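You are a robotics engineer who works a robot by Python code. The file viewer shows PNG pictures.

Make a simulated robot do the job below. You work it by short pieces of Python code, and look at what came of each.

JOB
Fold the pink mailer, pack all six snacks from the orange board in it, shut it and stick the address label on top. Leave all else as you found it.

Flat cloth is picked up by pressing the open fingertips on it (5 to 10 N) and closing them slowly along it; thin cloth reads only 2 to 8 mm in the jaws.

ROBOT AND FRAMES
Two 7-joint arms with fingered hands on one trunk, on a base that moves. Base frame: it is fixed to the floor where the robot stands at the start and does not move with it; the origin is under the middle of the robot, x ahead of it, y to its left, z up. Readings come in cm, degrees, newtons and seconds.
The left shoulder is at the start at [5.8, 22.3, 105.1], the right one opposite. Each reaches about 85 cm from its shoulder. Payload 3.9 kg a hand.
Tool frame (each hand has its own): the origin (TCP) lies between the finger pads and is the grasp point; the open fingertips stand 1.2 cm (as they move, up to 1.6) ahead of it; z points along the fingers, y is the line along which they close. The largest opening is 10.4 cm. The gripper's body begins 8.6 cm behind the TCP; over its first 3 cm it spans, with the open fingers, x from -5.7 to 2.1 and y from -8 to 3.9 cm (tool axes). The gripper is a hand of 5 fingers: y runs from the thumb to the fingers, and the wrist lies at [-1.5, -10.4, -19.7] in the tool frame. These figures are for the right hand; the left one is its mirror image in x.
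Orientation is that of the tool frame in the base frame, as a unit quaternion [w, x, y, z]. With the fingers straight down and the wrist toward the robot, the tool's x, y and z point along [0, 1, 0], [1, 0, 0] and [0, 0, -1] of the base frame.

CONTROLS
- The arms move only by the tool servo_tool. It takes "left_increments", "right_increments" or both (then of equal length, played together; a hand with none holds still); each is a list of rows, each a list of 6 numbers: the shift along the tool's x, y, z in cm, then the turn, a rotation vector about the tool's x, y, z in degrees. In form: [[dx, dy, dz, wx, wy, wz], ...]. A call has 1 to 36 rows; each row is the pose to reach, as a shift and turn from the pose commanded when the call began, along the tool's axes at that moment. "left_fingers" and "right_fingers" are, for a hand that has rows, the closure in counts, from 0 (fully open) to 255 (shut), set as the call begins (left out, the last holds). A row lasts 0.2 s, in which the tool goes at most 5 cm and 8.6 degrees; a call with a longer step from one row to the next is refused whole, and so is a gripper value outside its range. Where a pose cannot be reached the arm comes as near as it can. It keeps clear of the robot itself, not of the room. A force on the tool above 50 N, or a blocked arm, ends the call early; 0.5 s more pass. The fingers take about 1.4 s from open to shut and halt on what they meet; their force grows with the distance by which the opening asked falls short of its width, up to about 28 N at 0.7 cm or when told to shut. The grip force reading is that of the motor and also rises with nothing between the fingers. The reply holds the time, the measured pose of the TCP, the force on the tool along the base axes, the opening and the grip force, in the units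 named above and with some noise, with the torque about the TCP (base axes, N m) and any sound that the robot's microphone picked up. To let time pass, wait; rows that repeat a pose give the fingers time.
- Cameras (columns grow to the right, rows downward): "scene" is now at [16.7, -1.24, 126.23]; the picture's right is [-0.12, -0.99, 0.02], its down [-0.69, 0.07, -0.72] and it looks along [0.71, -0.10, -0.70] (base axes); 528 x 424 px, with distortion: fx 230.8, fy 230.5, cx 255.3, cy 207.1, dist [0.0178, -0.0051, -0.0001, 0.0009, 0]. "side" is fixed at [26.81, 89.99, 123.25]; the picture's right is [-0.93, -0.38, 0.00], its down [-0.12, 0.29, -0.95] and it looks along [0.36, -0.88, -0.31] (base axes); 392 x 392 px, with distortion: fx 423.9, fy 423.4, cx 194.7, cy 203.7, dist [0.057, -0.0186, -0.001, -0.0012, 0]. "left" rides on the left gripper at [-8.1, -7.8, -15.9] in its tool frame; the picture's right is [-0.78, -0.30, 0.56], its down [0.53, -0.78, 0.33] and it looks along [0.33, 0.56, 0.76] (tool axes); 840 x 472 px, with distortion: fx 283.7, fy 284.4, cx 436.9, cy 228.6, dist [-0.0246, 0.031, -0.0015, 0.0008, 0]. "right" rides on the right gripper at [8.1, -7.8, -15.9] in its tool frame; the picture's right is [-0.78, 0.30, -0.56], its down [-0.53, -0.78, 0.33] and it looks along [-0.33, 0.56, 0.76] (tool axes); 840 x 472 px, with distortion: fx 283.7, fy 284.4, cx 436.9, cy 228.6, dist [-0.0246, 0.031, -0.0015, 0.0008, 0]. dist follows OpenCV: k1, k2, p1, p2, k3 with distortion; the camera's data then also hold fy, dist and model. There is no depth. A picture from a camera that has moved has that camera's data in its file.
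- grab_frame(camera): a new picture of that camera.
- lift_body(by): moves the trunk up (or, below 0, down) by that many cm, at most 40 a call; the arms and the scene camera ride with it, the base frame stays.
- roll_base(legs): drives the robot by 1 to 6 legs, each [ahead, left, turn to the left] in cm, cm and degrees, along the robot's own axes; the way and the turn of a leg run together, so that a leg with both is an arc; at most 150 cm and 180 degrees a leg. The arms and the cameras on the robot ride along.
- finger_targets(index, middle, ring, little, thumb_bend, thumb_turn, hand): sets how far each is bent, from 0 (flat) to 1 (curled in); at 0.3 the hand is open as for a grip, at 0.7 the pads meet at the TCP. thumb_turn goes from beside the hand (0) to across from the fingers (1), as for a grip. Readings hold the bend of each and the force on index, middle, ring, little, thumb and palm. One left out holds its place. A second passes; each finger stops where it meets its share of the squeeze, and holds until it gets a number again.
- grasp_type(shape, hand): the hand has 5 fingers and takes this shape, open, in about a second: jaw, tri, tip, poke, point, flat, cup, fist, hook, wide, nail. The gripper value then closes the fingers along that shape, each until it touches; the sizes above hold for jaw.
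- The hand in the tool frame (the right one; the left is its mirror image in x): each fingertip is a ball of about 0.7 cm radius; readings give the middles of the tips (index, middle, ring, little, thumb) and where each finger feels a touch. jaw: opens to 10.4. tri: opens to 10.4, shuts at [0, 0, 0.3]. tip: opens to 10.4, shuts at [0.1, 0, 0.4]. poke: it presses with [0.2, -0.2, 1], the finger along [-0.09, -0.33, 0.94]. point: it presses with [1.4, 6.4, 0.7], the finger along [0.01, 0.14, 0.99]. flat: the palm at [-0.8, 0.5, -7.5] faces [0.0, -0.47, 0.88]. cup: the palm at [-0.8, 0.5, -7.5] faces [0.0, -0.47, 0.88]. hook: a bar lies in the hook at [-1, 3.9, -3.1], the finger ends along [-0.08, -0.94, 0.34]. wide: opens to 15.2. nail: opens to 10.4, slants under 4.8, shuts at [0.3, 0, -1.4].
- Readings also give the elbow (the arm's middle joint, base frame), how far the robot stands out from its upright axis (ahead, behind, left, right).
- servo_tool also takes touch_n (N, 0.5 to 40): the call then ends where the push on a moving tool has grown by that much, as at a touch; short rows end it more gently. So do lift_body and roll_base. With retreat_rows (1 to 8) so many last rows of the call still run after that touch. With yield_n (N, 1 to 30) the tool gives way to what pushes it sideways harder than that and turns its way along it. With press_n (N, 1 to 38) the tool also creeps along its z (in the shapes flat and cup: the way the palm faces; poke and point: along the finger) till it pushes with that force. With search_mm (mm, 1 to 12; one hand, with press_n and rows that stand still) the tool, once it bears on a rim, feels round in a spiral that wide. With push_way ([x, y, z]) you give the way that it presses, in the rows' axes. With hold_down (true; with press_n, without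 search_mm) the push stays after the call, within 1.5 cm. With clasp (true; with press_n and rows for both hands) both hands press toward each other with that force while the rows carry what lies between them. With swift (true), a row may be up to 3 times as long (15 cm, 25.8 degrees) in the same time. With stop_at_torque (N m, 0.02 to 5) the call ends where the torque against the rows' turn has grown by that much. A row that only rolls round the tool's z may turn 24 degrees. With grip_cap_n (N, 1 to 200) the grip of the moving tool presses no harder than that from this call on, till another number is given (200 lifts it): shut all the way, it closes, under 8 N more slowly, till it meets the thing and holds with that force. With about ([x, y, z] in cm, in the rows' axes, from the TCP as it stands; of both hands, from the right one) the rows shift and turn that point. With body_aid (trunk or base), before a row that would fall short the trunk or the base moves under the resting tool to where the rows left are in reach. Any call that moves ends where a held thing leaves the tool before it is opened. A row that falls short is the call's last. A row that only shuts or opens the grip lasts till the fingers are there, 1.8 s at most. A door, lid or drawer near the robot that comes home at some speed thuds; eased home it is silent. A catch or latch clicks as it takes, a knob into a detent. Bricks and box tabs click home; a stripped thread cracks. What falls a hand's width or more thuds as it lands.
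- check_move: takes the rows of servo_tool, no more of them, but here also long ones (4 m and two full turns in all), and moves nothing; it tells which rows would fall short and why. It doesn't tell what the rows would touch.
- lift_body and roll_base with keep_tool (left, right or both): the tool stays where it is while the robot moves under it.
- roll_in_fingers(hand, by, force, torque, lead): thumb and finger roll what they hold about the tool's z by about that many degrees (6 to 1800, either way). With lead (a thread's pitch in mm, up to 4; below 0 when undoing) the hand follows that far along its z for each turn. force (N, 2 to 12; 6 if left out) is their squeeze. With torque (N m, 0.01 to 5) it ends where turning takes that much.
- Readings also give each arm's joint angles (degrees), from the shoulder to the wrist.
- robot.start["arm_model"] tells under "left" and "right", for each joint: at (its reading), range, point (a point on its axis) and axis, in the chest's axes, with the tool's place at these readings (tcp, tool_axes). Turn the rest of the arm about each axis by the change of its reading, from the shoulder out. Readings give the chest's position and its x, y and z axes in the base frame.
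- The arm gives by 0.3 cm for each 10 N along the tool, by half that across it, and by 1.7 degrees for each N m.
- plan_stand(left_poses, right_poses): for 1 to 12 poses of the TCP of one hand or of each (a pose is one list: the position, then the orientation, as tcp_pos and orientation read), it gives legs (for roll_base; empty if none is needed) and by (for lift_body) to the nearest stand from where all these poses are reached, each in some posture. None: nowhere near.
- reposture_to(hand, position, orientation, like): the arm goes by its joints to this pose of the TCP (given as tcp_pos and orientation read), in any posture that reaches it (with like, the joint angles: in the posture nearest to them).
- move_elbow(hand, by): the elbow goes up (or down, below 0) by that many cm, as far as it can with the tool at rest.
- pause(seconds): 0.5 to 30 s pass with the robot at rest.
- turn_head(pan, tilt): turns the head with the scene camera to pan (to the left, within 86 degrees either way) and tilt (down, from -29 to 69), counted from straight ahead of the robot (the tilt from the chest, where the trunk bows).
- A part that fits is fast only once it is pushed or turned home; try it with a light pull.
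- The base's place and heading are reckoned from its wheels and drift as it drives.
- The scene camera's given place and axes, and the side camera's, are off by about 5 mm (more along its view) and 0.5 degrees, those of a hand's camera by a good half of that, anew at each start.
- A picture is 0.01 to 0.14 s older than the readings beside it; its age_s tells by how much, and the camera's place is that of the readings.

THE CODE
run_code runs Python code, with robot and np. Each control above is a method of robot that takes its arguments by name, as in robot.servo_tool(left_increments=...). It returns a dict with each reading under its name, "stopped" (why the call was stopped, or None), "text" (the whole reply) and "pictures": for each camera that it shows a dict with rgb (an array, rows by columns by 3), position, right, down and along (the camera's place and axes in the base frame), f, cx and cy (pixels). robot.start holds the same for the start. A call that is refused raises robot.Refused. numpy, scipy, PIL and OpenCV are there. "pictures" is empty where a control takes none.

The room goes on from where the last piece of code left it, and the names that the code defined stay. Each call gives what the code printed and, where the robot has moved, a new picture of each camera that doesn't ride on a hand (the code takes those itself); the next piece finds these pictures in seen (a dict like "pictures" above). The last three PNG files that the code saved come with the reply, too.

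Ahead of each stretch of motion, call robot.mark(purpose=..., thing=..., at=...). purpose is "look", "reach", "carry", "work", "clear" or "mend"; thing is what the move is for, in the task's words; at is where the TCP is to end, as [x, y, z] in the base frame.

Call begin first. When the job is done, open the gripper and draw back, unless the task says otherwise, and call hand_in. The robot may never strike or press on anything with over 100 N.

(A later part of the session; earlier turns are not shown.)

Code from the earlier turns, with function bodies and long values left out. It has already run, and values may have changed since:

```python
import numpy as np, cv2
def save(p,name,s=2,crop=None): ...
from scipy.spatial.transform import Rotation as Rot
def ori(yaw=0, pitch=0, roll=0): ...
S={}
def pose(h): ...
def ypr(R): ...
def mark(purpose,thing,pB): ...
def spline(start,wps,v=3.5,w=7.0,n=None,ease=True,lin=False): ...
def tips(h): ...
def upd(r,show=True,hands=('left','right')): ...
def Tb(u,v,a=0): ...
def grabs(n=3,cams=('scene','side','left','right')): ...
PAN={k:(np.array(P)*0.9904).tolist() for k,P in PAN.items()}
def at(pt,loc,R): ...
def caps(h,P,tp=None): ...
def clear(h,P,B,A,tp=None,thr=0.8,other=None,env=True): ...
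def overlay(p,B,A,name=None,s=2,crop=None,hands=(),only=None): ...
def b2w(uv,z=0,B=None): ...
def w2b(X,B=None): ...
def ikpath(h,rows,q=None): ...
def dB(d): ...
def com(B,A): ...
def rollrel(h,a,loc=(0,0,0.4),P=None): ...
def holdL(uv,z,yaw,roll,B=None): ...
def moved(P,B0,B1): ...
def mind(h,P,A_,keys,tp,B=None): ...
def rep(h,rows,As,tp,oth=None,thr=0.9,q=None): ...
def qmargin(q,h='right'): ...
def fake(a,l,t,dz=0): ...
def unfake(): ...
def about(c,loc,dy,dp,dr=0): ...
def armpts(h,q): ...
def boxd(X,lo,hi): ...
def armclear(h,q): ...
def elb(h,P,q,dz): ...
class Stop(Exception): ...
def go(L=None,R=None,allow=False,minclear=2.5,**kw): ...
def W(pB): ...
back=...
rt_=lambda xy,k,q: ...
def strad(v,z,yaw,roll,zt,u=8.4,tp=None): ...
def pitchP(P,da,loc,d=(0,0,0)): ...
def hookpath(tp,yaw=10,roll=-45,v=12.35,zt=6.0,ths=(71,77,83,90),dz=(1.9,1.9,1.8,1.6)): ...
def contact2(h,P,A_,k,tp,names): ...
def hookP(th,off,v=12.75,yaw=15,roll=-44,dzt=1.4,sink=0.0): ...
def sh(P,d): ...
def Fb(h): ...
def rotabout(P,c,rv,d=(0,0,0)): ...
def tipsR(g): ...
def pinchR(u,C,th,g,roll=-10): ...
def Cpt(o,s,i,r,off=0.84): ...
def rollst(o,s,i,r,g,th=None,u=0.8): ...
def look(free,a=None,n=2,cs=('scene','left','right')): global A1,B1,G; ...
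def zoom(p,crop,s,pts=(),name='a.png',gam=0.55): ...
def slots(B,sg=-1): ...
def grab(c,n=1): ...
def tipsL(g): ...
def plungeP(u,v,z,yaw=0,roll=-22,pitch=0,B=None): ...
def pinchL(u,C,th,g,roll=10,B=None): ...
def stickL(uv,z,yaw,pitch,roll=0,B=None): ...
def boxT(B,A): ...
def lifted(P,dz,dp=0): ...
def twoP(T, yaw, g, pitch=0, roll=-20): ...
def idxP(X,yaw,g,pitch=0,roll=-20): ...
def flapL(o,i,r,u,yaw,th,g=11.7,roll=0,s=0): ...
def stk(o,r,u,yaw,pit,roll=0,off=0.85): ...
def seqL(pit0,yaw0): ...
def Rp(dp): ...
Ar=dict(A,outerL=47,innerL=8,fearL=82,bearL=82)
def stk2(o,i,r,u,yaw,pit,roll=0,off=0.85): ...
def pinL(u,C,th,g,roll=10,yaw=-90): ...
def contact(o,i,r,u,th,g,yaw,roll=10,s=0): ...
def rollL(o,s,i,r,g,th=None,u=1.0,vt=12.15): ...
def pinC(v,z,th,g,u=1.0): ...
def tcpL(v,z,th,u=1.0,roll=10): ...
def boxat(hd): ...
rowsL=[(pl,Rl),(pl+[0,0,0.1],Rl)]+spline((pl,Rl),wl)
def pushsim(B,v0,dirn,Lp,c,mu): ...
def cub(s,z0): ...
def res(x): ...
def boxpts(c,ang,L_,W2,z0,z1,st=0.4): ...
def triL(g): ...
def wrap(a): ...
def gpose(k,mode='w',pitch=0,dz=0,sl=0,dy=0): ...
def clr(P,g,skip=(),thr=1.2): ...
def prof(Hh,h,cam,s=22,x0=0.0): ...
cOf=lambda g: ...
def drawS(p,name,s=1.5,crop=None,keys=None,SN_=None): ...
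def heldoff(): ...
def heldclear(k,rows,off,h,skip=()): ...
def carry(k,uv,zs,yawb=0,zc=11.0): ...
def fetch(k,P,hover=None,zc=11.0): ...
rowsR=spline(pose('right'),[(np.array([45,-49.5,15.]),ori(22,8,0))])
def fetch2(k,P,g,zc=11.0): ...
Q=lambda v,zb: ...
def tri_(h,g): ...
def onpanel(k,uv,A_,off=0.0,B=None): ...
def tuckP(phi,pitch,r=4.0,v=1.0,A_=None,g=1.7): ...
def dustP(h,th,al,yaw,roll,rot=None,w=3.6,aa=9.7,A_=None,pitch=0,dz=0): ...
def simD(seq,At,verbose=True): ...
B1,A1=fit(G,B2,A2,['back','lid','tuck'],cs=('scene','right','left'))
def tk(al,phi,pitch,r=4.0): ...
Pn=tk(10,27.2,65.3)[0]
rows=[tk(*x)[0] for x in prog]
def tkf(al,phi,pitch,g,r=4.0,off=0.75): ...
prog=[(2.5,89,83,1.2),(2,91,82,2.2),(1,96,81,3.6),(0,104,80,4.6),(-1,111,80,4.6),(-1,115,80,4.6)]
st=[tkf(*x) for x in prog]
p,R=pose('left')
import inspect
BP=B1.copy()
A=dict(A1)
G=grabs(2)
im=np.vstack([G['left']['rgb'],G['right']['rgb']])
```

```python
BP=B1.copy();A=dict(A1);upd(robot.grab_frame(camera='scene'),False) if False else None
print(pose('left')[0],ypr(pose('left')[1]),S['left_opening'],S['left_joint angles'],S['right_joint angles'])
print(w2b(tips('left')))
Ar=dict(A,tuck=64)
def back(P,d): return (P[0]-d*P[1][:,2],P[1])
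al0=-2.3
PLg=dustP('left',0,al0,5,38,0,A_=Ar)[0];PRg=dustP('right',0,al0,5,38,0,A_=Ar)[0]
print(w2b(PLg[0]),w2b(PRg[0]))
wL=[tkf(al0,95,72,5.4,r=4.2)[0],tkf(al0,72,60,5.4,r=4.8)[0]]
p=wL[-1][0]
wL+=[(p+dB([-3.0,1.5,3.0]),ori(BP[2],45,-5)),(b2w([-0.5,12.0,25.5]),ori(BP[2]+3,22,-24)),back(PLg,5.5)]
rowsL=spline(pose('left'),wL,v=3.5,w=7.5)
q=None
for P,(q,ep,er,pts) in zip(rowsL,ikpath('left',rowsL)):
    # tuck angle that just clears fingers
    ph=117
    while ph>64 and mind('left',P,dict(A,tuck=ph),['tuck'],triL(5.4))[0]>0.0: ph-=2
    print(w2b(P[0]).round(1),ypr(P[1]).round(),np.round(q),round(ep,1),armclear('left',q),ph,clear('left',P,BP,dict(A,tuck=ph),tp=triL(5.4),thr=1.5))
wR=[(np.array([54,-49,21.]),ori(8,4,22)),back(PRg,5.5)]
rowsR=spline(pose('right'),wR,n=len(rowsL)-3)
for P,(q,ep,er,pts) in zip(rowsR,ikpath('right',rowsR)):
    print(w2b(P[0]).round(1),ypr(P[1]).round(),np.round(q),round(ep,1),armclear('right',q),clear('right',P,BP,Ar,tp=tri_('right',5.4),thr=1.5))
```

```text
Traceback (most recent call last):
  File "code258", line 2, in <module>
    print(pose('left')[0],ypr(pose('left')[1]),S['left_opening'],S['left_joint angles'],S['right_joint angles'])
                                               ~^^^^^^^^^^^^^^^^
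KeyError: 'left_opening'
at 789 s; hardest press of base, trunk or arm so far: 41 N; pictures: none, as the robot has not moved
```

```python
print(list(S.keys()))
print(pose('left')[0],ypr(pose('left')[1]),S['left_joint angles'],S['right_joint angles'])
print(w2b(tips('left')))
Ar=dict(A,tuck=64)
def back(P,d): return (P[0]-d*P[1][:,2],P[1])
al0=-2.3
PLg=dustP('left',0,al0,5,38,0,A_=Ar)[0];PRg=dustP('right',0,al0,5,38,0,A_=Ar)[0]
print(w2b(PLg[0]),w2b(PRg[0]))
wL=[tkf(al0,95,72,5.4,r=4.2)[0],tkf(al0,72,60,5.4,r=4.8)[0]]
p=wL[-1][0]
wL+=[(p+dB([-3.0,1.5,3.0]),ori(BP[2],45,-5)),(b2w([-0.5,12.0,25.5]),ori(BP[2]+3,22,-24)),back(PLg,5.5)]
rowsL=spline(pose('left'),wL,v=3.5,w=7.5)
q=None
for P,(q,ep,er,pts) in zip(rowsL,ikpath('left',rowsL)):
    ph=117
    while ph>64 and mind('left',P,dict(A,tuck=ph),['tuck'],triL(5.4))[0]>0.0: ph-=2
    print(w2b(P[0]).round(1),ypr(P[1]).round(),np.round(q),round(ep,1),armclear('left',q),ph,clear('left',P,BP,dict(A,tuck=ph),tp=triL(5.4),thr=1.5))
wR=[(np.array([54,-49,21.]),ori(8,4,22)),back(PRg,5.5)]
rowsR=spline(pose('right'),wR,n=len(rowsL)-3)
for P,(q,ep,er,pts) in zip(rowsR,ikpath('right',rowsR)):
    print(w2b(P[0]).round(1),ypr(P[1]).round(),np.round(q),round(ep,1),armclear('right',q),clear('right',P,BP,Ar,tp=tri_('right',5.4),thr=1.5))
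```

```text
['stopped', 'text', 'time', 'left_tcp_pos', 'left_orientation', 'left_force', 'left_moment', 'left_finger_gap', 'left_grip_force', 'left_shape', 'left_bend', 'left_finger forces', 'left_fingertips', 'left_joint angles', 'left_elbow', 'right_tcp_pos', 'right_orientation', 'right_force', 'right_moment', 'right_finger_gap', 'right_grip_force', 'right_shape', 'right_bend', 'right_finger forces', 'right_fingertips', 'right_joint angles', 'right_elbow', 'trunk travel left (down, up)', 'robot x, y, heading', 'stands out', 'chest position', 'chest axes', 'head pan, tilt', "right joints allow a turn about the tool's z of", 'right_touch', 'stopped in row 7 (right hand)', 'right_still pressing with', 'stopped in row 8 (right hand)', "left joints allow a turn about the tool's z of", 'stopped in row 9 (right hand)', 'left_mean force', 'right_mean force', 'left_touch', 'stopped in row 5 (left hand)', 'left_still pressing with', 'stopped in row 6 (right hand)', 'stopped in row 4 (right hand)', 'left hand out of reach, approached as far as the arm can', 'stopped in row 4 (left hand)', 'stopped in row 5 (right hand)', 'the right forearm leant on something, up to 41 N', 'hardest press of base, trunk or arm so far', 'stops so far', 'stopped in row 12 (right hand)', 'stopped in row 3 (right hand)', 'stopped in row 8 (left hand)', 'cut short', 'stopped in row 12 (left hand)', 'stopped in row 2 (right hand)', 'heard']
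[ 60.48 -27.    17.2 ] [-2.71 80.38 -0.04] [74.6, 5.6, -109.2, 89.2, -45.6, -96.8, 109.4] [101.9, 88.2, -97.1, 130.9, 72.2, -49.8, 27.8]
[[ 3.81  0.08 20.14]
 [ 3.76  1.82 20.1 ]
 [-2.89  3.34 17.52]
 [-3.41  4.56 17.47]
 [ 2.72  0.88 14.78]]
[ 7.64 14.02 16.5 ] [  7.64 -14.02  16.5 ]
[ 2.6  1.  17.8] [-3. 77. -0.] [  75.    7. -106.   93.  -43.  -95.  106.] 0.0 (7.9, 'bench') 107 {'tuck:index2': -0.0, 'tuck:middle2': -0.0}
[ 2.1  1.1 19. ] [-3. 70.  0.] [  76.    9. -101.   99.  -35.  -93.  100.] 0.0 (11.0, 'disp') 93 {'tuck:index2': 0.09, 'tuck:middle2': 0.09}
[ 1.9  1.1 20.3] [-3. 62. -0.] [ 77.  10. -96. 103. -26. -92.  94.] 0.0 (11.6, 'disp') 77 {'tuck:middle2': -0.01, 'tuck:index2': -0.0}
[ 1.   1.3 21.8] [-3. 55. -2.] [ 78.  11. -90. 107. -16. -93.  90.] 0.0 (12.1, 'disp') 67 {'tuck:middle2': 0.1, 'tuck:index2': 0.13}
[-0.8  2.1 23.4] [-3. 48. -4.] [ 79.  12. -84. 113.  -7. -96.  86.] 0.0 (12.7, 'disp') 63 {'tuck:middle2': 1.27, 'tuck:index2': 1.37}
[-1.2  3.5 22.8] [-3. 42. -7.] [ 78.  15. -80. 115.  -1. -95.  86.] 0.0 (12.5, 'disp') 63 {'tuck:middle2': 0.81, 'tuck:index2': 0.92}
[-1.2  4.8 19.7] [ -3.  39. -10.] [ 74.  18. -79. 116.  -0. -92.  89.] 0.0 (11.9, 'disp') 95 {'tuck:middle2': 0.0, 'tuck:index2': 0.25}
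[-1.2  5.9 16.5] [ -3.  37. -12.] [ 71.  21. -80. 116.  -1. -88.  92.] 0.0 (11.7, 'disp') 63 {'tuck:middle1': 1.48}
[-1.2  6.9 13.2] [ -3.  35. -14.] [ 67.  24. -81. 116.  -3. -84.  94.] 0.0 (11.9, 'disp') 63 {}
[-1.1  7.8 10. ] [ -2.  33. -16.] [ 64.  26. -82. 114.  -4. -80.  97.] 0.0 (12.3, 'disp') 63 {}
[-1.   8.8  6.8] [ -2.  30. -17.] [ 61.  28. -82. 113.  -5. -75.  99.] 0.0 (10.9, 'disp') 63 {'stackL:thumb2': -0.23, 'stripL:middle2': -0.02, 'innerL:middle2': 0.0, 'front:thumb1': 0.05, 'stripL:thumb1': 0.44, 'innerL:thumb1': 0.44, 'front:thumb2': 0.47}
[-0.9  9.9  3.6] [ -1.  28. -19.] [ 58.  31. -82. 110.  -6. -69. 102.] 0.0 (9.3, 'disp') 63 {'innerL:thumb1': -1.38, 'stripL:thumb1': -1.25, 'front:thumb1': -1.24, 'fearL:thumb1': -1.14, 'outerL:thumb1': -0.98, 'outerL:middle2': -0.82, 'bearL:middle2': -0.78}
[-0.6 11.3  0.5] [ -1.  24. -22.] [ 56.  33. -82. 107.  -4. -62. 104.] 0.0 (7.2, 'disp') 63 {'outerL:thumb1': -1.06, 'fearL:thumb2': -0.85, 'outerL:thumb2': -0.83, 'fearL:thumb1': -0.79, 'base:thumb2': -0.75, 'bearL:index2': -0.65, 'outerL:index2': -0.65}
[ 0.1 13.1  0.7] [ -0.  18. -27.] [ 58.  37. -80. 106.   6. -54. 102.] 0.0 (4.7, 'disp') 63 {'table:thumb2': -0.5, 'table:middle2': 0.06, 'outerL:thumb2': 0.19, 'base:thumb2': 0.27, 'outerL:index2': 0.42, 'fearL:thumb2': 0.53, 'bearL:index2': 0.71}
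[ 1.5 14.5  3.5] [  0.  14. -30.] [ 64.  40. -80. 105.  20. -49.  97.] 0.0 (4.7, 'disp') 63 {'disp:palm': 1.04, 'disp:little1': 1.42, 'outerL:thumb2': 1.46}
[ 2.7 15.3  6.5] [  0.  10. -32.] [ 69.  42. -80. 103.  33. -46.  91.] 0.0 (6.9, 'disp') 63 {'dustL:index1': 1.16, 'dustL:index2': 1.31}
[ 3.9 15.9  9.6] [  1.   8. -34.] [ 75.  42. -80. 100.  45. -44.  85.] 0.0 (9.9, 'disp') 63 {'dustL:index2': 0.08, 'dustL:index1': 0.59}
[ 4.9 16.4 12.8] [  1.   5. -35.] [ 79.  42. -80.  97.  55. -44.  78.] 0.0 (13.1, 'disp') 63 {'dustL:index2': -0.51, 'dustL:middle2': 0.64, 'dustL:index1': 1.46}
[ 5.9 16.9 16. ] [  1.   3. -36.] [ 83.  42. -79.  93.  65. -45.  72.] 0.0 (16.0, 'disp') 63 {'dustL:index2': 0.41, 'dustL:middle2': 1.25}
[ 6.9 17.2 19.2] [  2.   1. -37.] [ 87.  41. -78.  89.  74. -48.  66.] 0.0 (18.1, 'poster') 63 {}
[ 7.3 17.4 20.8] [  2.  -0. -38.] [ 88.  40. -77.  87.  77. -49.  63.] 0.0 (18.0, 'poster') 63 {}
[-11.  -22.4  15.5] [21.  8.  1.] [102.  87. -96. 129.  74. -50.  27.] 0.0 (7.4, 'shelf') {}
[-10.1 -22.3  16.5] [20.  8.  4.] [103.  86. -95. 127.  78. -51.  28.] 0.0 (7.3, 'shelf') {}
[ -9.3 -22.3  17.5] [18.  8.  6.] [103.  85. -94. 124.  81. -52.  28.] 0.0 (7.2, 'shelf') {}
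[ -8.3 -22.2  18.3] [17.  7.  9.] [103.  83. -93. 122.  83. -52.  29.] 0.0 (7.1, 'shelf') {}
[ -7.3 -22.1  19.1] [16.  7. 11.] [104.  82. -92. 119.  86. -53.  29.] 0.0 (7.0, 'shelf') {}
[ -6.3 -21.9  19.8] [14.  6. 13.] [104.  80. -92. 116.  88. -53.  30.] 0.0 (7.0, 'shelf') {}
[ -5.3 -21.8  20.3] [12.  6. 16.] [104.  79. -91. 114.  90. -53.  31.] 0.0 (7.1, 'shelf') {}
[ -4.2 -21.7  20.7] [11.  5. 18.] [103.  77. -91. 111.  92. -53.  31.] 0.0 (7.1, 'shelf') {}
[ -3.1 -21.5  21. ] [ 9.  5. 20.] [103.  76. -91. 108.  93. -53.  32.] 0.0 (7.3, 'shelf') {}
[ -2.  -21.3  21. ] [ 7.  4. 23.] [102.  74. -90. 105.  94. -52.  33.] 0.0 (7.5, 'shelf') {}
[ -0.8 -21.1  21. ] [ 5.  4. 25.] [101.  73. -90. 103.  95. -51.  35.] 0.0 (7.7, 'shelf') {}
[  0.4 -20.7  21. ] [ 3.  3. 27.] [101.  71. -90. 101.  95. -49.  37.] 0.0 (7.9, 'shelf') {}
[  1.6 -20.2  21. ] [ 1.  3. 29.] [100.  69. -90.  99.  95. -48.  39.] 0.0 (8.3, 'shelf') {}
[  2.9 -19.6  21. ] [-1.  2. 31.] [ 99.  68. -90.  97.  95. -47.  41.] 0.0 (8.6, 'shelf') {}
[  4.2 -19.   20.9] [-3.  2. 33.] [ 98.  66. -90.  95.  95. -46.  43.] 0.0 (9.1, 'shelf') {}
[  5.5 -18.4  20.9] [-5.  1. 35.] [ 98.  64. -90.  92.  95. -45.  45.] 0.0 (9.6, 'shelf') {}
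[  6.7 -17.7  20.9] [-7.  0. 37.] [ 97.  62. -89.  90.  95. -44.  47.] 0.0 (10.1, 'shelf') {}
[  7.3 -17.4  20.8] [-8. -0. 38.] [ 96.  61. -89.  89.  95. -43.  48.] 0.0 (10.4, 'shelf') {}
at 789 s; hardest press of base, trunk or arm so far: 41 N; pictures: none, as the robot has not moved
```

```python
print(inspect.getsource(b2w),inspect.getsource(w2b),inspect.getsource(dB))
def bx(p,B=None):
    T=Tb(*(BP if B is None else B));return T[:3,:3]@np.array(p,float)+np.array([T[0,3],T[1,3],0])
print(bx([-0.5,12,25.5]),w2b(bx([-0.5,12,25.5])))
wL=[tkf(al0,95,72,5.4,r=4.2)[0],tkf(al0,72,60,5.4,r=4.8)[0]]
wL+=[(bx([-0.8,3.0,24.0]),ori(BP[2],45,-5)),(bx([0.5,11.5,24.5]),ori(BP[2]+3,22,-24)),back(PLg,5.5)]
rowsL=spline(pose('left'),wL,v=3.5,w=7.5)
for P,(q,ep,er,pts) in zip(rowsL,ikpath('left',rowsL)):
    ph=117
    while ph>64 and mind('left',P,dict(A,tuck=ph),['tuck'],triL(5.4))[0]>0.0: ph-=2
    print(w2b(P[0]).round(1),ypr(P[1]).round(),np.round(q),round(ep,1),armclear('left',q),ph,clear('left',P,BP,dict(A,tuck=ph),tp=triL(5.4),thr=2.0),clear('left',P,BP,dict(A,tuck=55,lid=A['lid']+6),tp=triL(5.4),thr=0.5))
print(cOf(5.4),S['left_finger_gap'])
```

```text
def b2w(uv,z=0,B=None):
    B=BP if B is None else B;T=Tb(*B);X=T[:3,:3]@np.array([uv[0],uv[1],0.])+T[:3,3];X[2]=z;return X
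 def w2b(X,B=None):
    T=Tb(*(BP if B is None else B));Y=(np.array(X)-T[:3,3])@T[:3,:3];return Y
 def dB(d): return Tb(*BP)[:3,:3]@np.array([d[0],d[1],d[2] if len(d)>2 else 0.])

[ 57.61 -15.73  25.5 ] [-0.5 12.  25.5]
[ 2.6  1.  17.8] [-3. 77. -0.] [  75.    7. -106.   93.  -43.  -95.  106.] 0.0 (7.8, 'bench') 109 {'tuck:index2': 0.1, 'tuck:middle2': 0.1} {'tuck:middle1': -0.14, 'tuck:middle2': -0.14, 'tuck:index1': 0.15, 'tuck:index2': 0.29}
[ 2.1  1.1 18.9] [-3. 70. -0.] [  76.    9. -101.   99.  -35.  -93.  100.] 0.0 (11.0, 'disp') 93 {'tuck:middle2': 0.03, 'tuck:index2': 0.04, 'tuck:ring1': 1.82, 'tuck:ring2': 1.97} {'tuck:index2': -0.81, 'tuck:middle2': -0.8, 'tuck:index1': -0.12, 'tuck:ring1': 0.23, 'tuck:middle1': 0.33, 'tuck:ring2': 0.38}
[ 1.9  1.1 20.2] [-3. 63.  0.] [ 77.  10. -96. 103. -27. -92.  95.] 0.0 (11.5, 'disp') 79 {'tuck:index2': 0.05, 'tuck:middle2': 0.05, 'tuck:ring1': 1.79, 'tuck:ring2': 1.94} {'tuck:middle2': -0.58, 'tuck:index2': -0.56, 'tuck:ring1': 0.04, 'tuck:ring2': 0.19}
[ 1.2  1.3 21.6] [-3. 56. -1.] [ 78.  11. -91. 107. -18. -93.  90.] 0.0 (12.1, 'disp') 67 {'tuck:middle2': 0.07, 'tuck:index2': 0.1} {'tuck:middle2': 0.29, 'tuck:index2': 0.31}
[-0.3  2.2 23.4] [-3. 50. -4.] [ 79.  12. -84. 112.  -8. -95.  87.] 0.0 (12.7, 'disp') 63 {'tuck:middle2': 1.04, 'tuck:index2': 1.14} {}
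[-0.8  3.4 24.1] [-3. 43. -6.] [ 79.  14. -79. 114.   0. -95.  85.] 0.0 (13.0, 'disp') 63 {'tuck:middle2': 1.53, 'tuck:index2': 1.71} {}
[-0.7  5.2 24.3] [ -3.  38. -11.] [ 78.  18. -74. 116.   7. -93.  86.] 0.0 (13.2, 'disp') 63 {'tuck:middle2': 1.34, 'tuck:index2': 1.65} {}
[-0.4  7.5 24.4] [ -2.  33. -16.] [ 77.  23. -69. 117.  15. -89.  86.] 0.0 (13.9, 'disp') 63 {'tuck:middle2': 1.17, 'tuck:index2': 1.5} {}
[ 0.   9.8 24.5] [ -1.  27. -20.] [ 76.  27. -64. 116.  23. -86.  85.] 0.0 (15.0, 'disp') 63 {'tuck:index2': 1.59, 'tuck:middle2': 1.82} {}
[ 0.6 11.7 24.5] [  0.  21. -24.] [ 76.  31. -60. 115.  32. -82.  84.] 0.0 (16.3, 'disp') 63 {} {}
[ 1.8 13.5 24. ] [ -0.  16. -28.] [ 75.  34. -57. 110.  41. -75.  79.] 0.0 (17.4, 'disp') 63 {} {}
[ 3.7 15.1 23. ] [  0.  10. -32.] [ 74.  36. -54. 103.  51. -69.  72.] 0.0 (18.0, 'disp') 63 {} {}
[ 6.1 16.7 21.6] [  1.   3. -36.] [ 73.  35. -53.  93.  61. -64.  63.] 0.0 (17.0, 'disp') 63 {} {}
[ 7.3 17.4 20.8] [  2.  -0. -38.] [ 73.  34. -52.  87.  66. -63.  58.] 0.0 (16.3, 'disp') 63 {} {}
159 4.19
at 789 s; hardest press of base, trunk or arm so far: 41 N; pictures: none, as the robot has not moved
```

```python
wL=[tkf(al0,95,72,5.4,r=4.2)[0],tkf(al0,72,60,5.4,r=4.8)[0]]
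wL+=[(bx([-0.9,3.0,24.4]),ori(BP[2],45,-5)),(bx([0.4,11.5,25.0]),ori(BP[2]+3,22,-24)),back(PLg,5.5)]
rowsL=spline(pose('left'),wL,v=3.5,w=7.5)
mark('reach','dust flaps of the pink mailer',back(PLg,5.5)[0])
upd(robot.grasp_type(shape='tri',hand='right'),False)
rowsR=spline(pose('right'),wR,n=len(rowsL))
r=go(L=rowsL,R=rowsR,rf=159)
look(['back','lid','tuck','dustL','dustR'],a=dict(A,tuck=64))
overlay(G['scene'],B1,A1,'a.png',s=3,crop=(130,40,460,310))
im=np.vstack([overlay(G['left'],B1,A1,s=1),overlay(G['right'],B1,A1,s=1)]);save(im,'c.png',s=1.3)
```

```text
t 794.8 stopped: None
   hardest press of base, trunk or arm so far : 41 N
   stops so far : 1
  left B [ 65.94 -10.84  20.41] ypr [  3.4   -0.92 -37.52] F [ 0.16  0.27 -0.2 ] gap 2.96 ff [0.0, 0.0, 0.0, 0.0, 0.0, 0.0] q [ 73.  34. -53.  87.  65. -63.  59.]
  right B [ 64.19 -45.43  20.61] ypr [-8.42 -0.24 37.93] F [ 0.67  0.26 -0.9 ] gap 3.88 ff [0.0, 0.0, 0.1, 0.1, 0.0, 0.1] q [ 98.  61. -92.  90.  95. -42.  49.]
  elbow left [33.2  19.67 24.05] (16.2, 'disp')
  elbow right [ 24.25 -69.78  33.8 ] (10.0, 'shelf')
fit [ 57.56 -27.58  -2.87] {'back': 85.8, 'lid': 3.3, 'tuck': 70.8, 'dustL': 2.7, 'dustR': 1.2} [('scene', 396, 396, 0.98), ('left', 277, 289, 0.86), ('right', 298, 305, 0.9)] med 0.22
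L [[9.91, 16.42, 20.66], [5.24, 16.77, 20.18]] [0.0, 0.0, 0.0, 0.0, 0.0, 0.0] [ 0.15  0.28 -0.2 ]
R [[10.17, -16.85, 20.78], [10.1, -18.2, 19.76], [4.85, -17.0, 20.4]] [0.0, 0.0, 0.1, 0.1, 0.0, 0.1] [ 0.66  0.3  -0.9 ] [[0.81, 2.58, 0.41], [-0.88, 2.64, 0.38], [-2.42, -0.72, -5.53], [-3.67, -0.76, -6.16], [0.05, -2.7, 0.32]]
at 795 s; hardest press of base, trunk or arm so far: 41 N; pictures: scene, side, a.png, c.png
```

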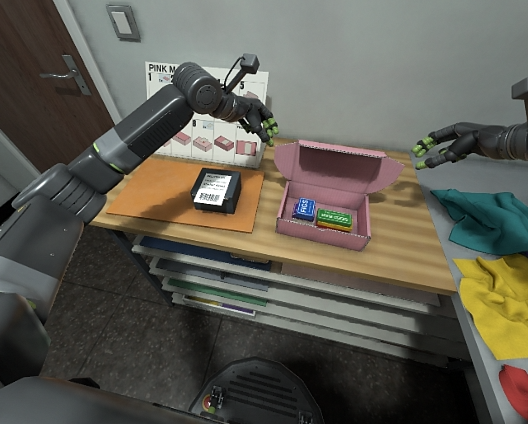

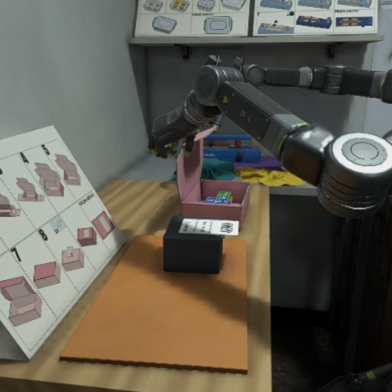

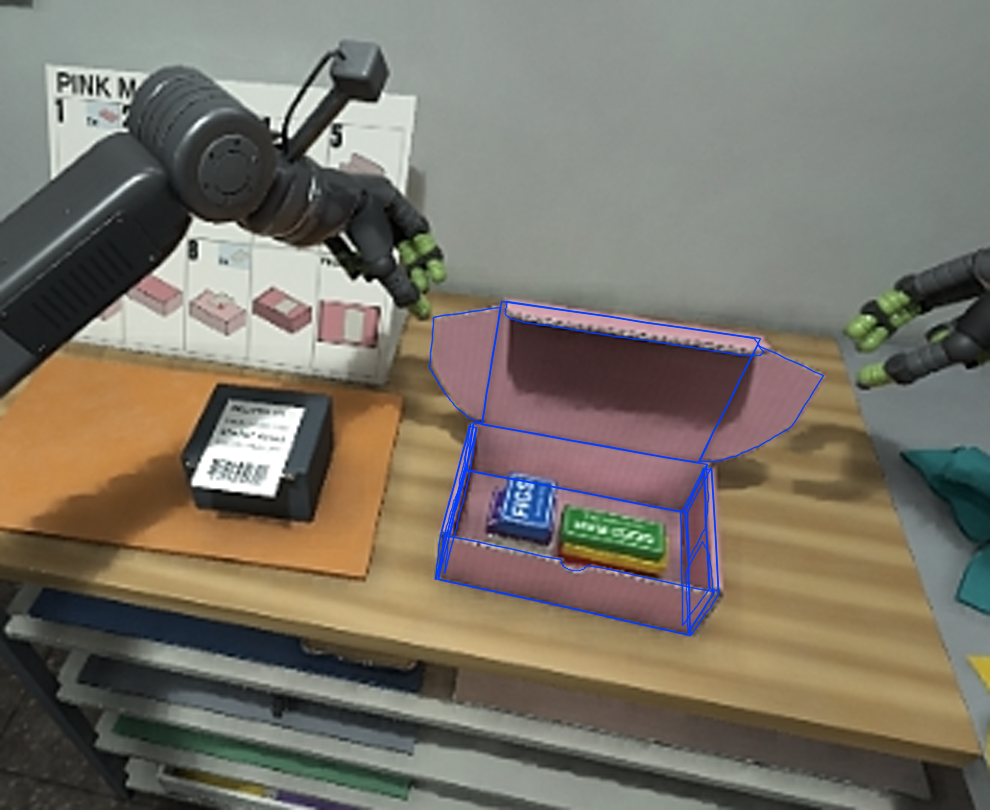

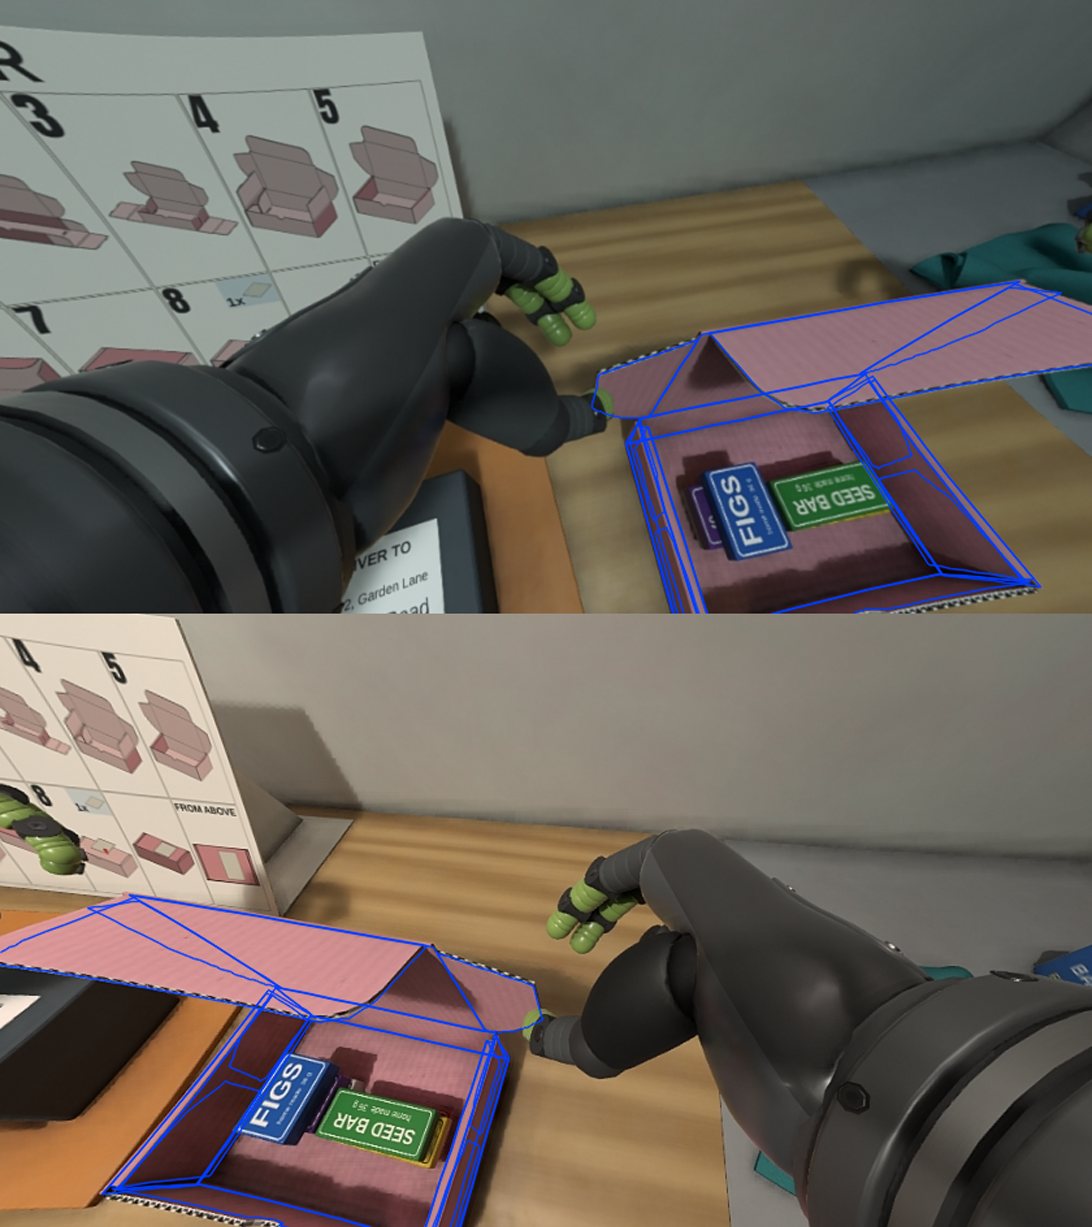

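```python
BP=B1.copy();A=dict(A1);al0=A['back']+A['lid']-90;print(al0)
def dustI(h,th,al,yaw,roll,rot,g,w=3.3,aa=10.3,A_=None,off=0.8,dz=0):
    sg=1 if h=='left' else -1;a=dict(A if A_ is None else A_,dustL=th,dustR=th);a['lid']=al+90-a['back']
    X=onpanel('dustL' if sg>0 else 'dustR',(13.618+aa,sg*(10.201+w)),a,off=-off)+[0,0,dz]
    Rb=Rot.from_euler('z',BP[2],degrees=True).as_matrix();Rl=Rot.from_euler('y',-rot,degrees=True).as_matrix()
    return at(X,tri_(h,g)[0],Rb@Rl@ori(sg*yaw,0,-sg*roll)),a
def simS(seq,P0=None):
    qs={'left':None,'right':None};Ps=dict(P0) if P0 else {h:pose(h) for h in qs}
    for f,st_,kw,g in seq:
        PP={h:f(h,*st_,**kw) for h in qs};out=[]
        for h in qs:
            o_=ikpath(h,spline(Ps[h],[PP[h][0]],ease=False),qs[h]);qs[h]=o_[-1][0];Ps[h]=PP[h][0];out+=[np.round(qs[h]).astype(int).tolist(),float(round(o_[-1][1],1)),armclear(h,qs[h])]
        print(st_,w2b(PP['left'][0][0]).round(1),out);print('     ',clear('left',PP['left'][0],BP,PP['left'][1],tp=triL(g),thr=1.3,other=caps('right',PP['right'][0],tri_('right',g))))
k=dict(w=4.0,aa=9.8)
simS([(dustP,(0,al0,5,38,0),k,4.7),(dustP,(20,al0,35,38,0),k,1.7),(dustP,(45,al0,50,38,0),k,1.7),(dustP,(70,al0,50,38,0),k,1.9),
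 (dustI,(76,al0,48,38,0,3.5),dict(w=3.0),3.5),(dustI,(85,al0,42,38,0,5),dict(w=2.8),5),(dustI,(95,al0,32,38,0,5),dict(w=2.6),5),(dustI,(95,10,20,40,3,5),dict(w=2.5),5),(dustI,(95,25,12,42,8,5),dict(w=2.4),5),(dustI,(95,40,8,42,12,5),dict(w=2.4),5),(dustI,(95,55,8,42,16,5),dict(w=2.4),5)])
```

```text
-0.9000000000000057
(0, -0.9000000000000057, 5, 38, 0) [ 7.9 14.4 16.6] [[69, 31, -55, 86, 61, -59, 60], 0.0, (13.3, 'disp'), [94, 58, -94, 90, 90, -36, 54], 0.0, (11.7, 'shelf')]
      {}
(20, -0.9000000000000057, 35, 38, 0) [ 6.4 14.2 16.6] [[68, 28, -59, 100, 30, -79, 103], 0.0, (13.7, 'disp'), [95, 57, -95, 108, 46, -58, 117], 0.0, (11.7, 'shelf')]
      {'dustL:middle2': -0.18, 'dustL:thumb2': -0.12, 'dustL:index2': 0.16}
(45, -0.9000000000000057, 50, 38, 0) [ 4.9 13.3 16.6] [[68, 21, -61, 102, 21, -96, 118], 0.0, (11.7, 'disp'), [93, 51, -93, 113, 39, -77, 135], 0.0, (13.6, 'shelf')]
      {'dustL:thumb2': -0.11, 'dustL:middle2': -0.04, 'dustL:index2': 0.07}
(70, -0.9000000000000057, 50, 38, 0) [ 3.9 11.8 16.7] [[69, 20, -62, 103, 20, -98, 120], 0.0, (11.3, 'disp'), [93, 50, -92, 115, 39, -80, 137], 0.0, (14.1, 'shelf')]
      {'dustL:index2': -0.2, 'dustL:thumb2': -0.06, 'dustL:middle2': 0.26}
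(76, -0.9000000000000057, 48, 38, 0, 3.5) [ 3.2 11.2 16.8] [[68, 20, -62, 105, 21, -97, 119], 0.0, (11.4, 'disp'), [92, 50, -92, 116, 39, -79, 136], 0.0, (14.0, 'shelf')]
      {'dustL:index2': -0.03, 'dustL:middle2': 0.59, 'dustL:thumb2': 0.97}
(85, -0.9000000000000057, 42, 38, 0, 5) [ 2.6 10.4 16.8] [[68, 22, -62, 106, 23, -93, 116], 0.0, (11.8, 'disp'), [92, 52, -91, 117, 39, -74, 131], 0.0, (13.5, 'shelf')]
      {'dustL:index2': -0.03, 'dustL:middle2': 0.89}
(95, -0.9000000000000057, 32, 38, 0, 5) [ 2.5 10.4 16.8] [[68, 26, -61, 107, 29, -84, 107], 0.0, (13.1, 'disp'), [91, 57, -90, 116, 43, -63, 120], 0.0, (12.4, 'shelf')]
      {'dustL:index2': -0.03, 'dustL:thumb2': 1.01, 'dustL:middle2': 1.16}
(95, 10, 20, 40, 3, 5) [ 0.7 11.  15.9] [[64, 34, -60, 112, 33, -70, 99], 0.0, (14.5, 'disp'), [88, 64, -91, 118, 43, -47, 109], 0.0, (11.1, 'shelf')]
      {'dustL:index2': -0.02, 'dustL:thumb2': 1.0, 'dustL:middle2': 1.25}
(95, 25, 12, 42, 8, 5) [-1.5 11.4 14.3] [[58, 40, -60, 116, 31, -57, 94], 0.0, (13.4, 'disp'), [83, 70, -92, 120, 36, -34, 106], 0.0, (10.8, 'shelf')]
      {'dustL:index2': -0.03, 'dustL:thumb2': 1.03, 'dustL:middle2': 1.26}
(95, 40, 8, 42, 12, 5) [-3.4 11.5 12.1] [[53, 43, -61, 119, 26, -50, 92], 0.0, (11.7, 'disp'), [77, 73, -91, 122, 24, -27, 110], 0.0, (11.2, 'shelf')]
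      {'dustL:index2': -0.03, 'dustL:thumb2': 1.13, 'dustL:middle2': 1.29}
(95, 55, 8, 42, 16, 5) [-4.7 11.5  9.5] [[46, 44, -61, 120, 15, -46, 95], 0.0, (10.2, 'disp'), [65, 73, -86, 124, 4, -27, 122], 0.0, (12.7, 'shelf')]
      {'dustL:index2': -0.03, 'stripL:thumb2': 0.88, 'outerL:thumb2': 1.02, 'innerL:thumb2': 1.02, 'front:thumb2': 1.06, 'fearL:thumb2': 1.24, 'dustL:middle2': 1.3}
at 795 s; hardest press of base, trunk or arm so far: 41 N; pictures: none, as the robot has not moved
```

```python
k=dict(w=4.0,aa=9.8)
PL=dustP('left',0.5*A['dustL'],al0,5,38,0,**k)[0];PR=dustP('right',0.5*A['dustR'],al0,5,38,0,**k)[0]
mark('reach','dust flaps of the pink mailer',PL[0])
r=go(L=spline(pose('left'),[PL],n=4),R=spline(pose('right'),[PR],n=4))
print(w2b(tips('left'))[[0,1,4]],w2b(tips('right'))[[0,1,4]])
r=robot.servo_tool(left_increments=[[0]*6],right_increments=[[0]*6],left_fingers=255,right_fingers=255,grip_cap_n=26);upd(r)
look(['back','lid','tuck','dustL','dustR'])
im=np.vstack([overlay(G['left'],B1,A1,s=1),overlay(G['right'],B1,A1,s=1)]);save(im,'c.png',s=1.3)
```

```text
t 796.0 stopped: None
   hardest press of base, trunk or arm so far : 41 N
   stops so far : 1
  left B [ 66.06 -13.73  16.53] ypr [  1.75  -0.07 -37.92] F [0.5 0.4 0.2] gap 2.96 ff [0.1, 0.1, 0.1, 0.0, 0.0, 0.0] q [ 69.  32. -55.  86.  61. -59.  60.]
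  right B [ 64.37 -42.28  16.69] ypr [-7.57  0.23 38.07] F [-0.03 -0.61 -0.1 ] gap 3.88 ff [0.0, 0.1, 0.0, 0.1, 0.0, 0.0] q [ 96.  58. -96.  91.  90. -36.  55.]
  elbow left [32.96 18.04 21.97] (13.3, 'disp')
  elbow right [ 25.5  -68.56  33.18] (11.2, 'shelf')
[[10.16 13.5  16.81]
 [10.05 14.97 15.75]
 [ 5.5  13.94 16.27]] [[ 10.19 -13.67  16.87]
 [ 10.14 -15.02  15.86]
 [  4.87 -13.88  16.46]]
t 798.6 stopped: None
   left_mean force : [0.17, -0.33, 0.2]
   left_touch : [[-1.02, 0.19, 0.34], [0.85, 0.29, 0.32], None, None, [-0.09, -0.02, 0.41]]
   right_mean force : [0.19, 0.36, 0.33]
   right_touch : [[0.54, 0.0, 0.41], [-0.96, -0.03, 0.37], None, None, [-0.05, -0.25, 0.29]]
   hardest press of base, trunk or arm so far : 41 N
   stops so far : 1
  left B [ 66.05 -13.77  16.56] ypr [  1.75  -0.07 -37.92] F [ 0.29 -2.42 -0.1 ] gap 0.0 ff [12.0, 12.7, 0.1, 0.1, 24.4, 0.0] q [ 69.  31. -55.  86.  61. -59.  60.]
  right B [ 64.35 -42.32  16.68] ypr [-7.57  0.23 38.07] F [-0.59  3.82  1.3 ] gap 0.0 ff [11.9, 11.7, 0.0, 0.0, 23.5, 0.0] q [ 96.  58. -96.  91.  90. -35.  55.]
fit [ 57.55 -27.53  -3.7 ] {'back': 86.4, 'lid': 2.1, 'tuck': 71.8, 'dustL': 2.2, 'dustR': 1.6} [('scene', 372, 373, 0.98), ('left', 246, 271, 0.82), ('right', 280, 285, 0.86)] med 0.23
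L [[8.24, 13.31, 16.82], [7.18, 14.04, 16.35]] [12.0, 12.7, 0.1, 0.1, 24.4, 0.0] [ 0.41 -2.4  -0.1 ]
R [[8.27, -13.69, 16.74], [8.18, -14.8, 15.77], [7.06, -14.17, 16.5]] [11.9, 11.7, 0.0, 0.0, 23.5, 0.0] [-0.78  3.78  1.3 ] [[0.56, 0.49, 0.36], [-0.92, 0.47, 0.44], [-2.37, -0.72, -6.37], [-3.58, -0.7, -6.85], [-0.03, -0.69, 0.2]]
at 799 s; hardest press of base, trunk or arm so far: 41 N; pictures: scene, side, c.png
```

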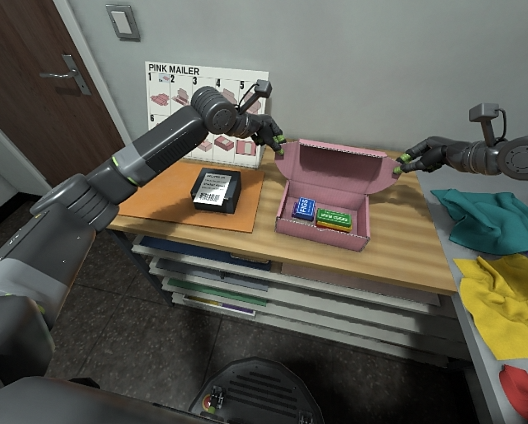

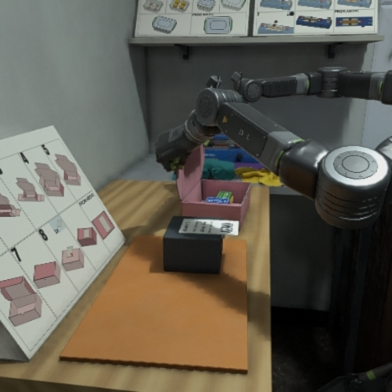

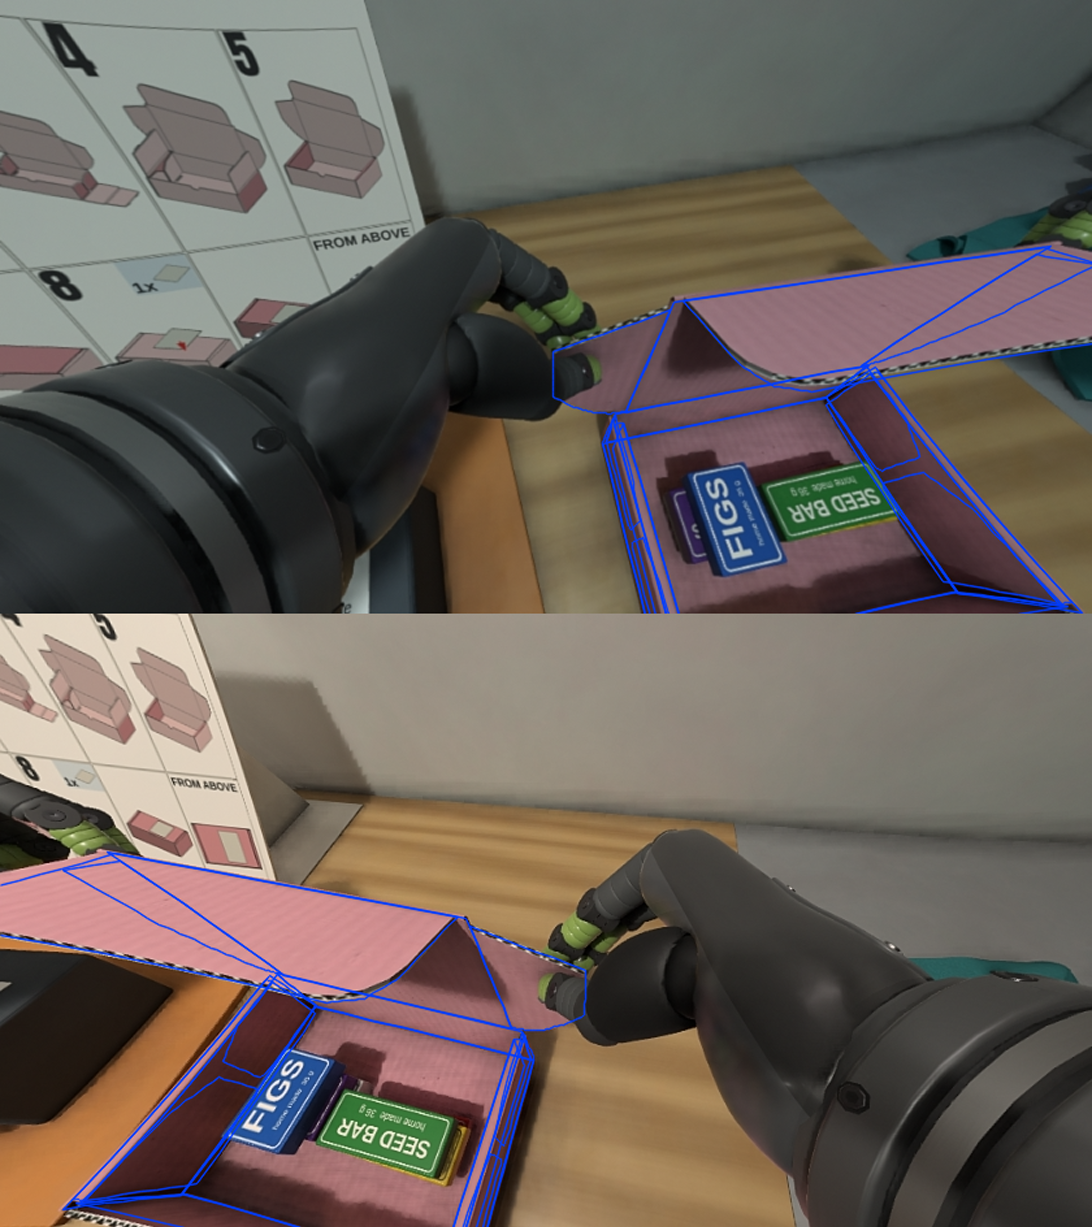

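```python
seq=[(2,9),(5,16),(10,23),(16,30),(23,37),(30,43),(37,47),(44,49),(50,50)]
rl=[dustP('left',th,al0,y,38,0,**k)[0] for th,y in seq];rr=[dustP('right',th,al0,y,38,0,**k)[0] for th,y in seq]
mark('work','dust flaps of the pink mailer',rl[-1][0])
r=go(L=rl,R=rr,touch_n=14,allow=True)
look(['back','lid','tuck','dustL','dustR'],a=dict(A,dustL=48,dustR=48))
overlay(G['scene'],B1,A1,'a.png',s=3,crop=(170,80,460,290))
im=np.vstack([overlay(G['left'],B1,A1,s=1),overlay(G['right'],B1,A1,s=1)]);save(im,'c.png',s=1.3)
```

```text
t 800.9 stopped: None
   left_touch : [[-0.23, 0.36, 0.23], [0.97, 0.58, 0.39], None, None, [0.19, 0.09, 0.38]]
   right_touch : [[0.51, -0.06, 0.34], [-1.04, 0.32, 0.4], None, None, [-0.1, -0.19, 0.27]]
   hardest press of base, trunk or arm so far : 41 N
   stops so far : 1
  left B [ 62.92 -14.38  16.53] ypr [ 47.63  -0.01 -37.96] F [0.07 2.65 0.2 ] gap 0.0 ff [16.4, 15.1, 0.0, 0.0, 26.1, 0.0] q [ 68.  22. -61. 103.  20. -97. 118.]
  right B [ 61.73 -41.25  16.78] ypr [-52.72   0.36  37.66] F [ 0.11 -3.2   4.4 ] gap 0.0 ff [11.3, 15.1, 0.0, 0.1, 24.9, 0.0] q [ 98.  51. -98. 113.  41. -76. 137.]
  elbow left [35.07 13.24 20.25] (11.7, 'disp')
  elbow right [ 28.65 -66.22  33.92] (12.7, 'shelf')
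fit [ 56.7  -27.42  -3.11] {'back': 86.2, 'lid': 3.1, 'tuck': 71.1, 'dustL': 32.7, 'dustR': 32.7} [('scene', 384, 386, 0.95), ('left', 154, 165, 0.75), ('right', 164, 164, 0.92)] med 0.26
L [[6.26, 13.64, 16.48], [5.12, 13.05, 16.29]] [16.4, 15.1, 0.0, 0.0, 26.1, 0.0] [-0.06  2.65  0.2 ]
R [[6.55, -13.27, 16.8], [5.9, -14.41, 15.85], [5.26, -12.99, 16.45]] [11.3, 15.1, 0.0, 0.1, 24.9, 0.0] [ 0.27 -3.19  4.4 ] [[0.62, 0.3, 0.45], [-0.94, 0.74, 0.45], [-2.54, -0.36, -6.6], [-3.65, -0.67, -7.03], [-0.23, -0.75, 0.24]]
at 801 s; hardest press of base, trunk or arm so far: 41 N; pictures: scene, side, a.png, c.png
```

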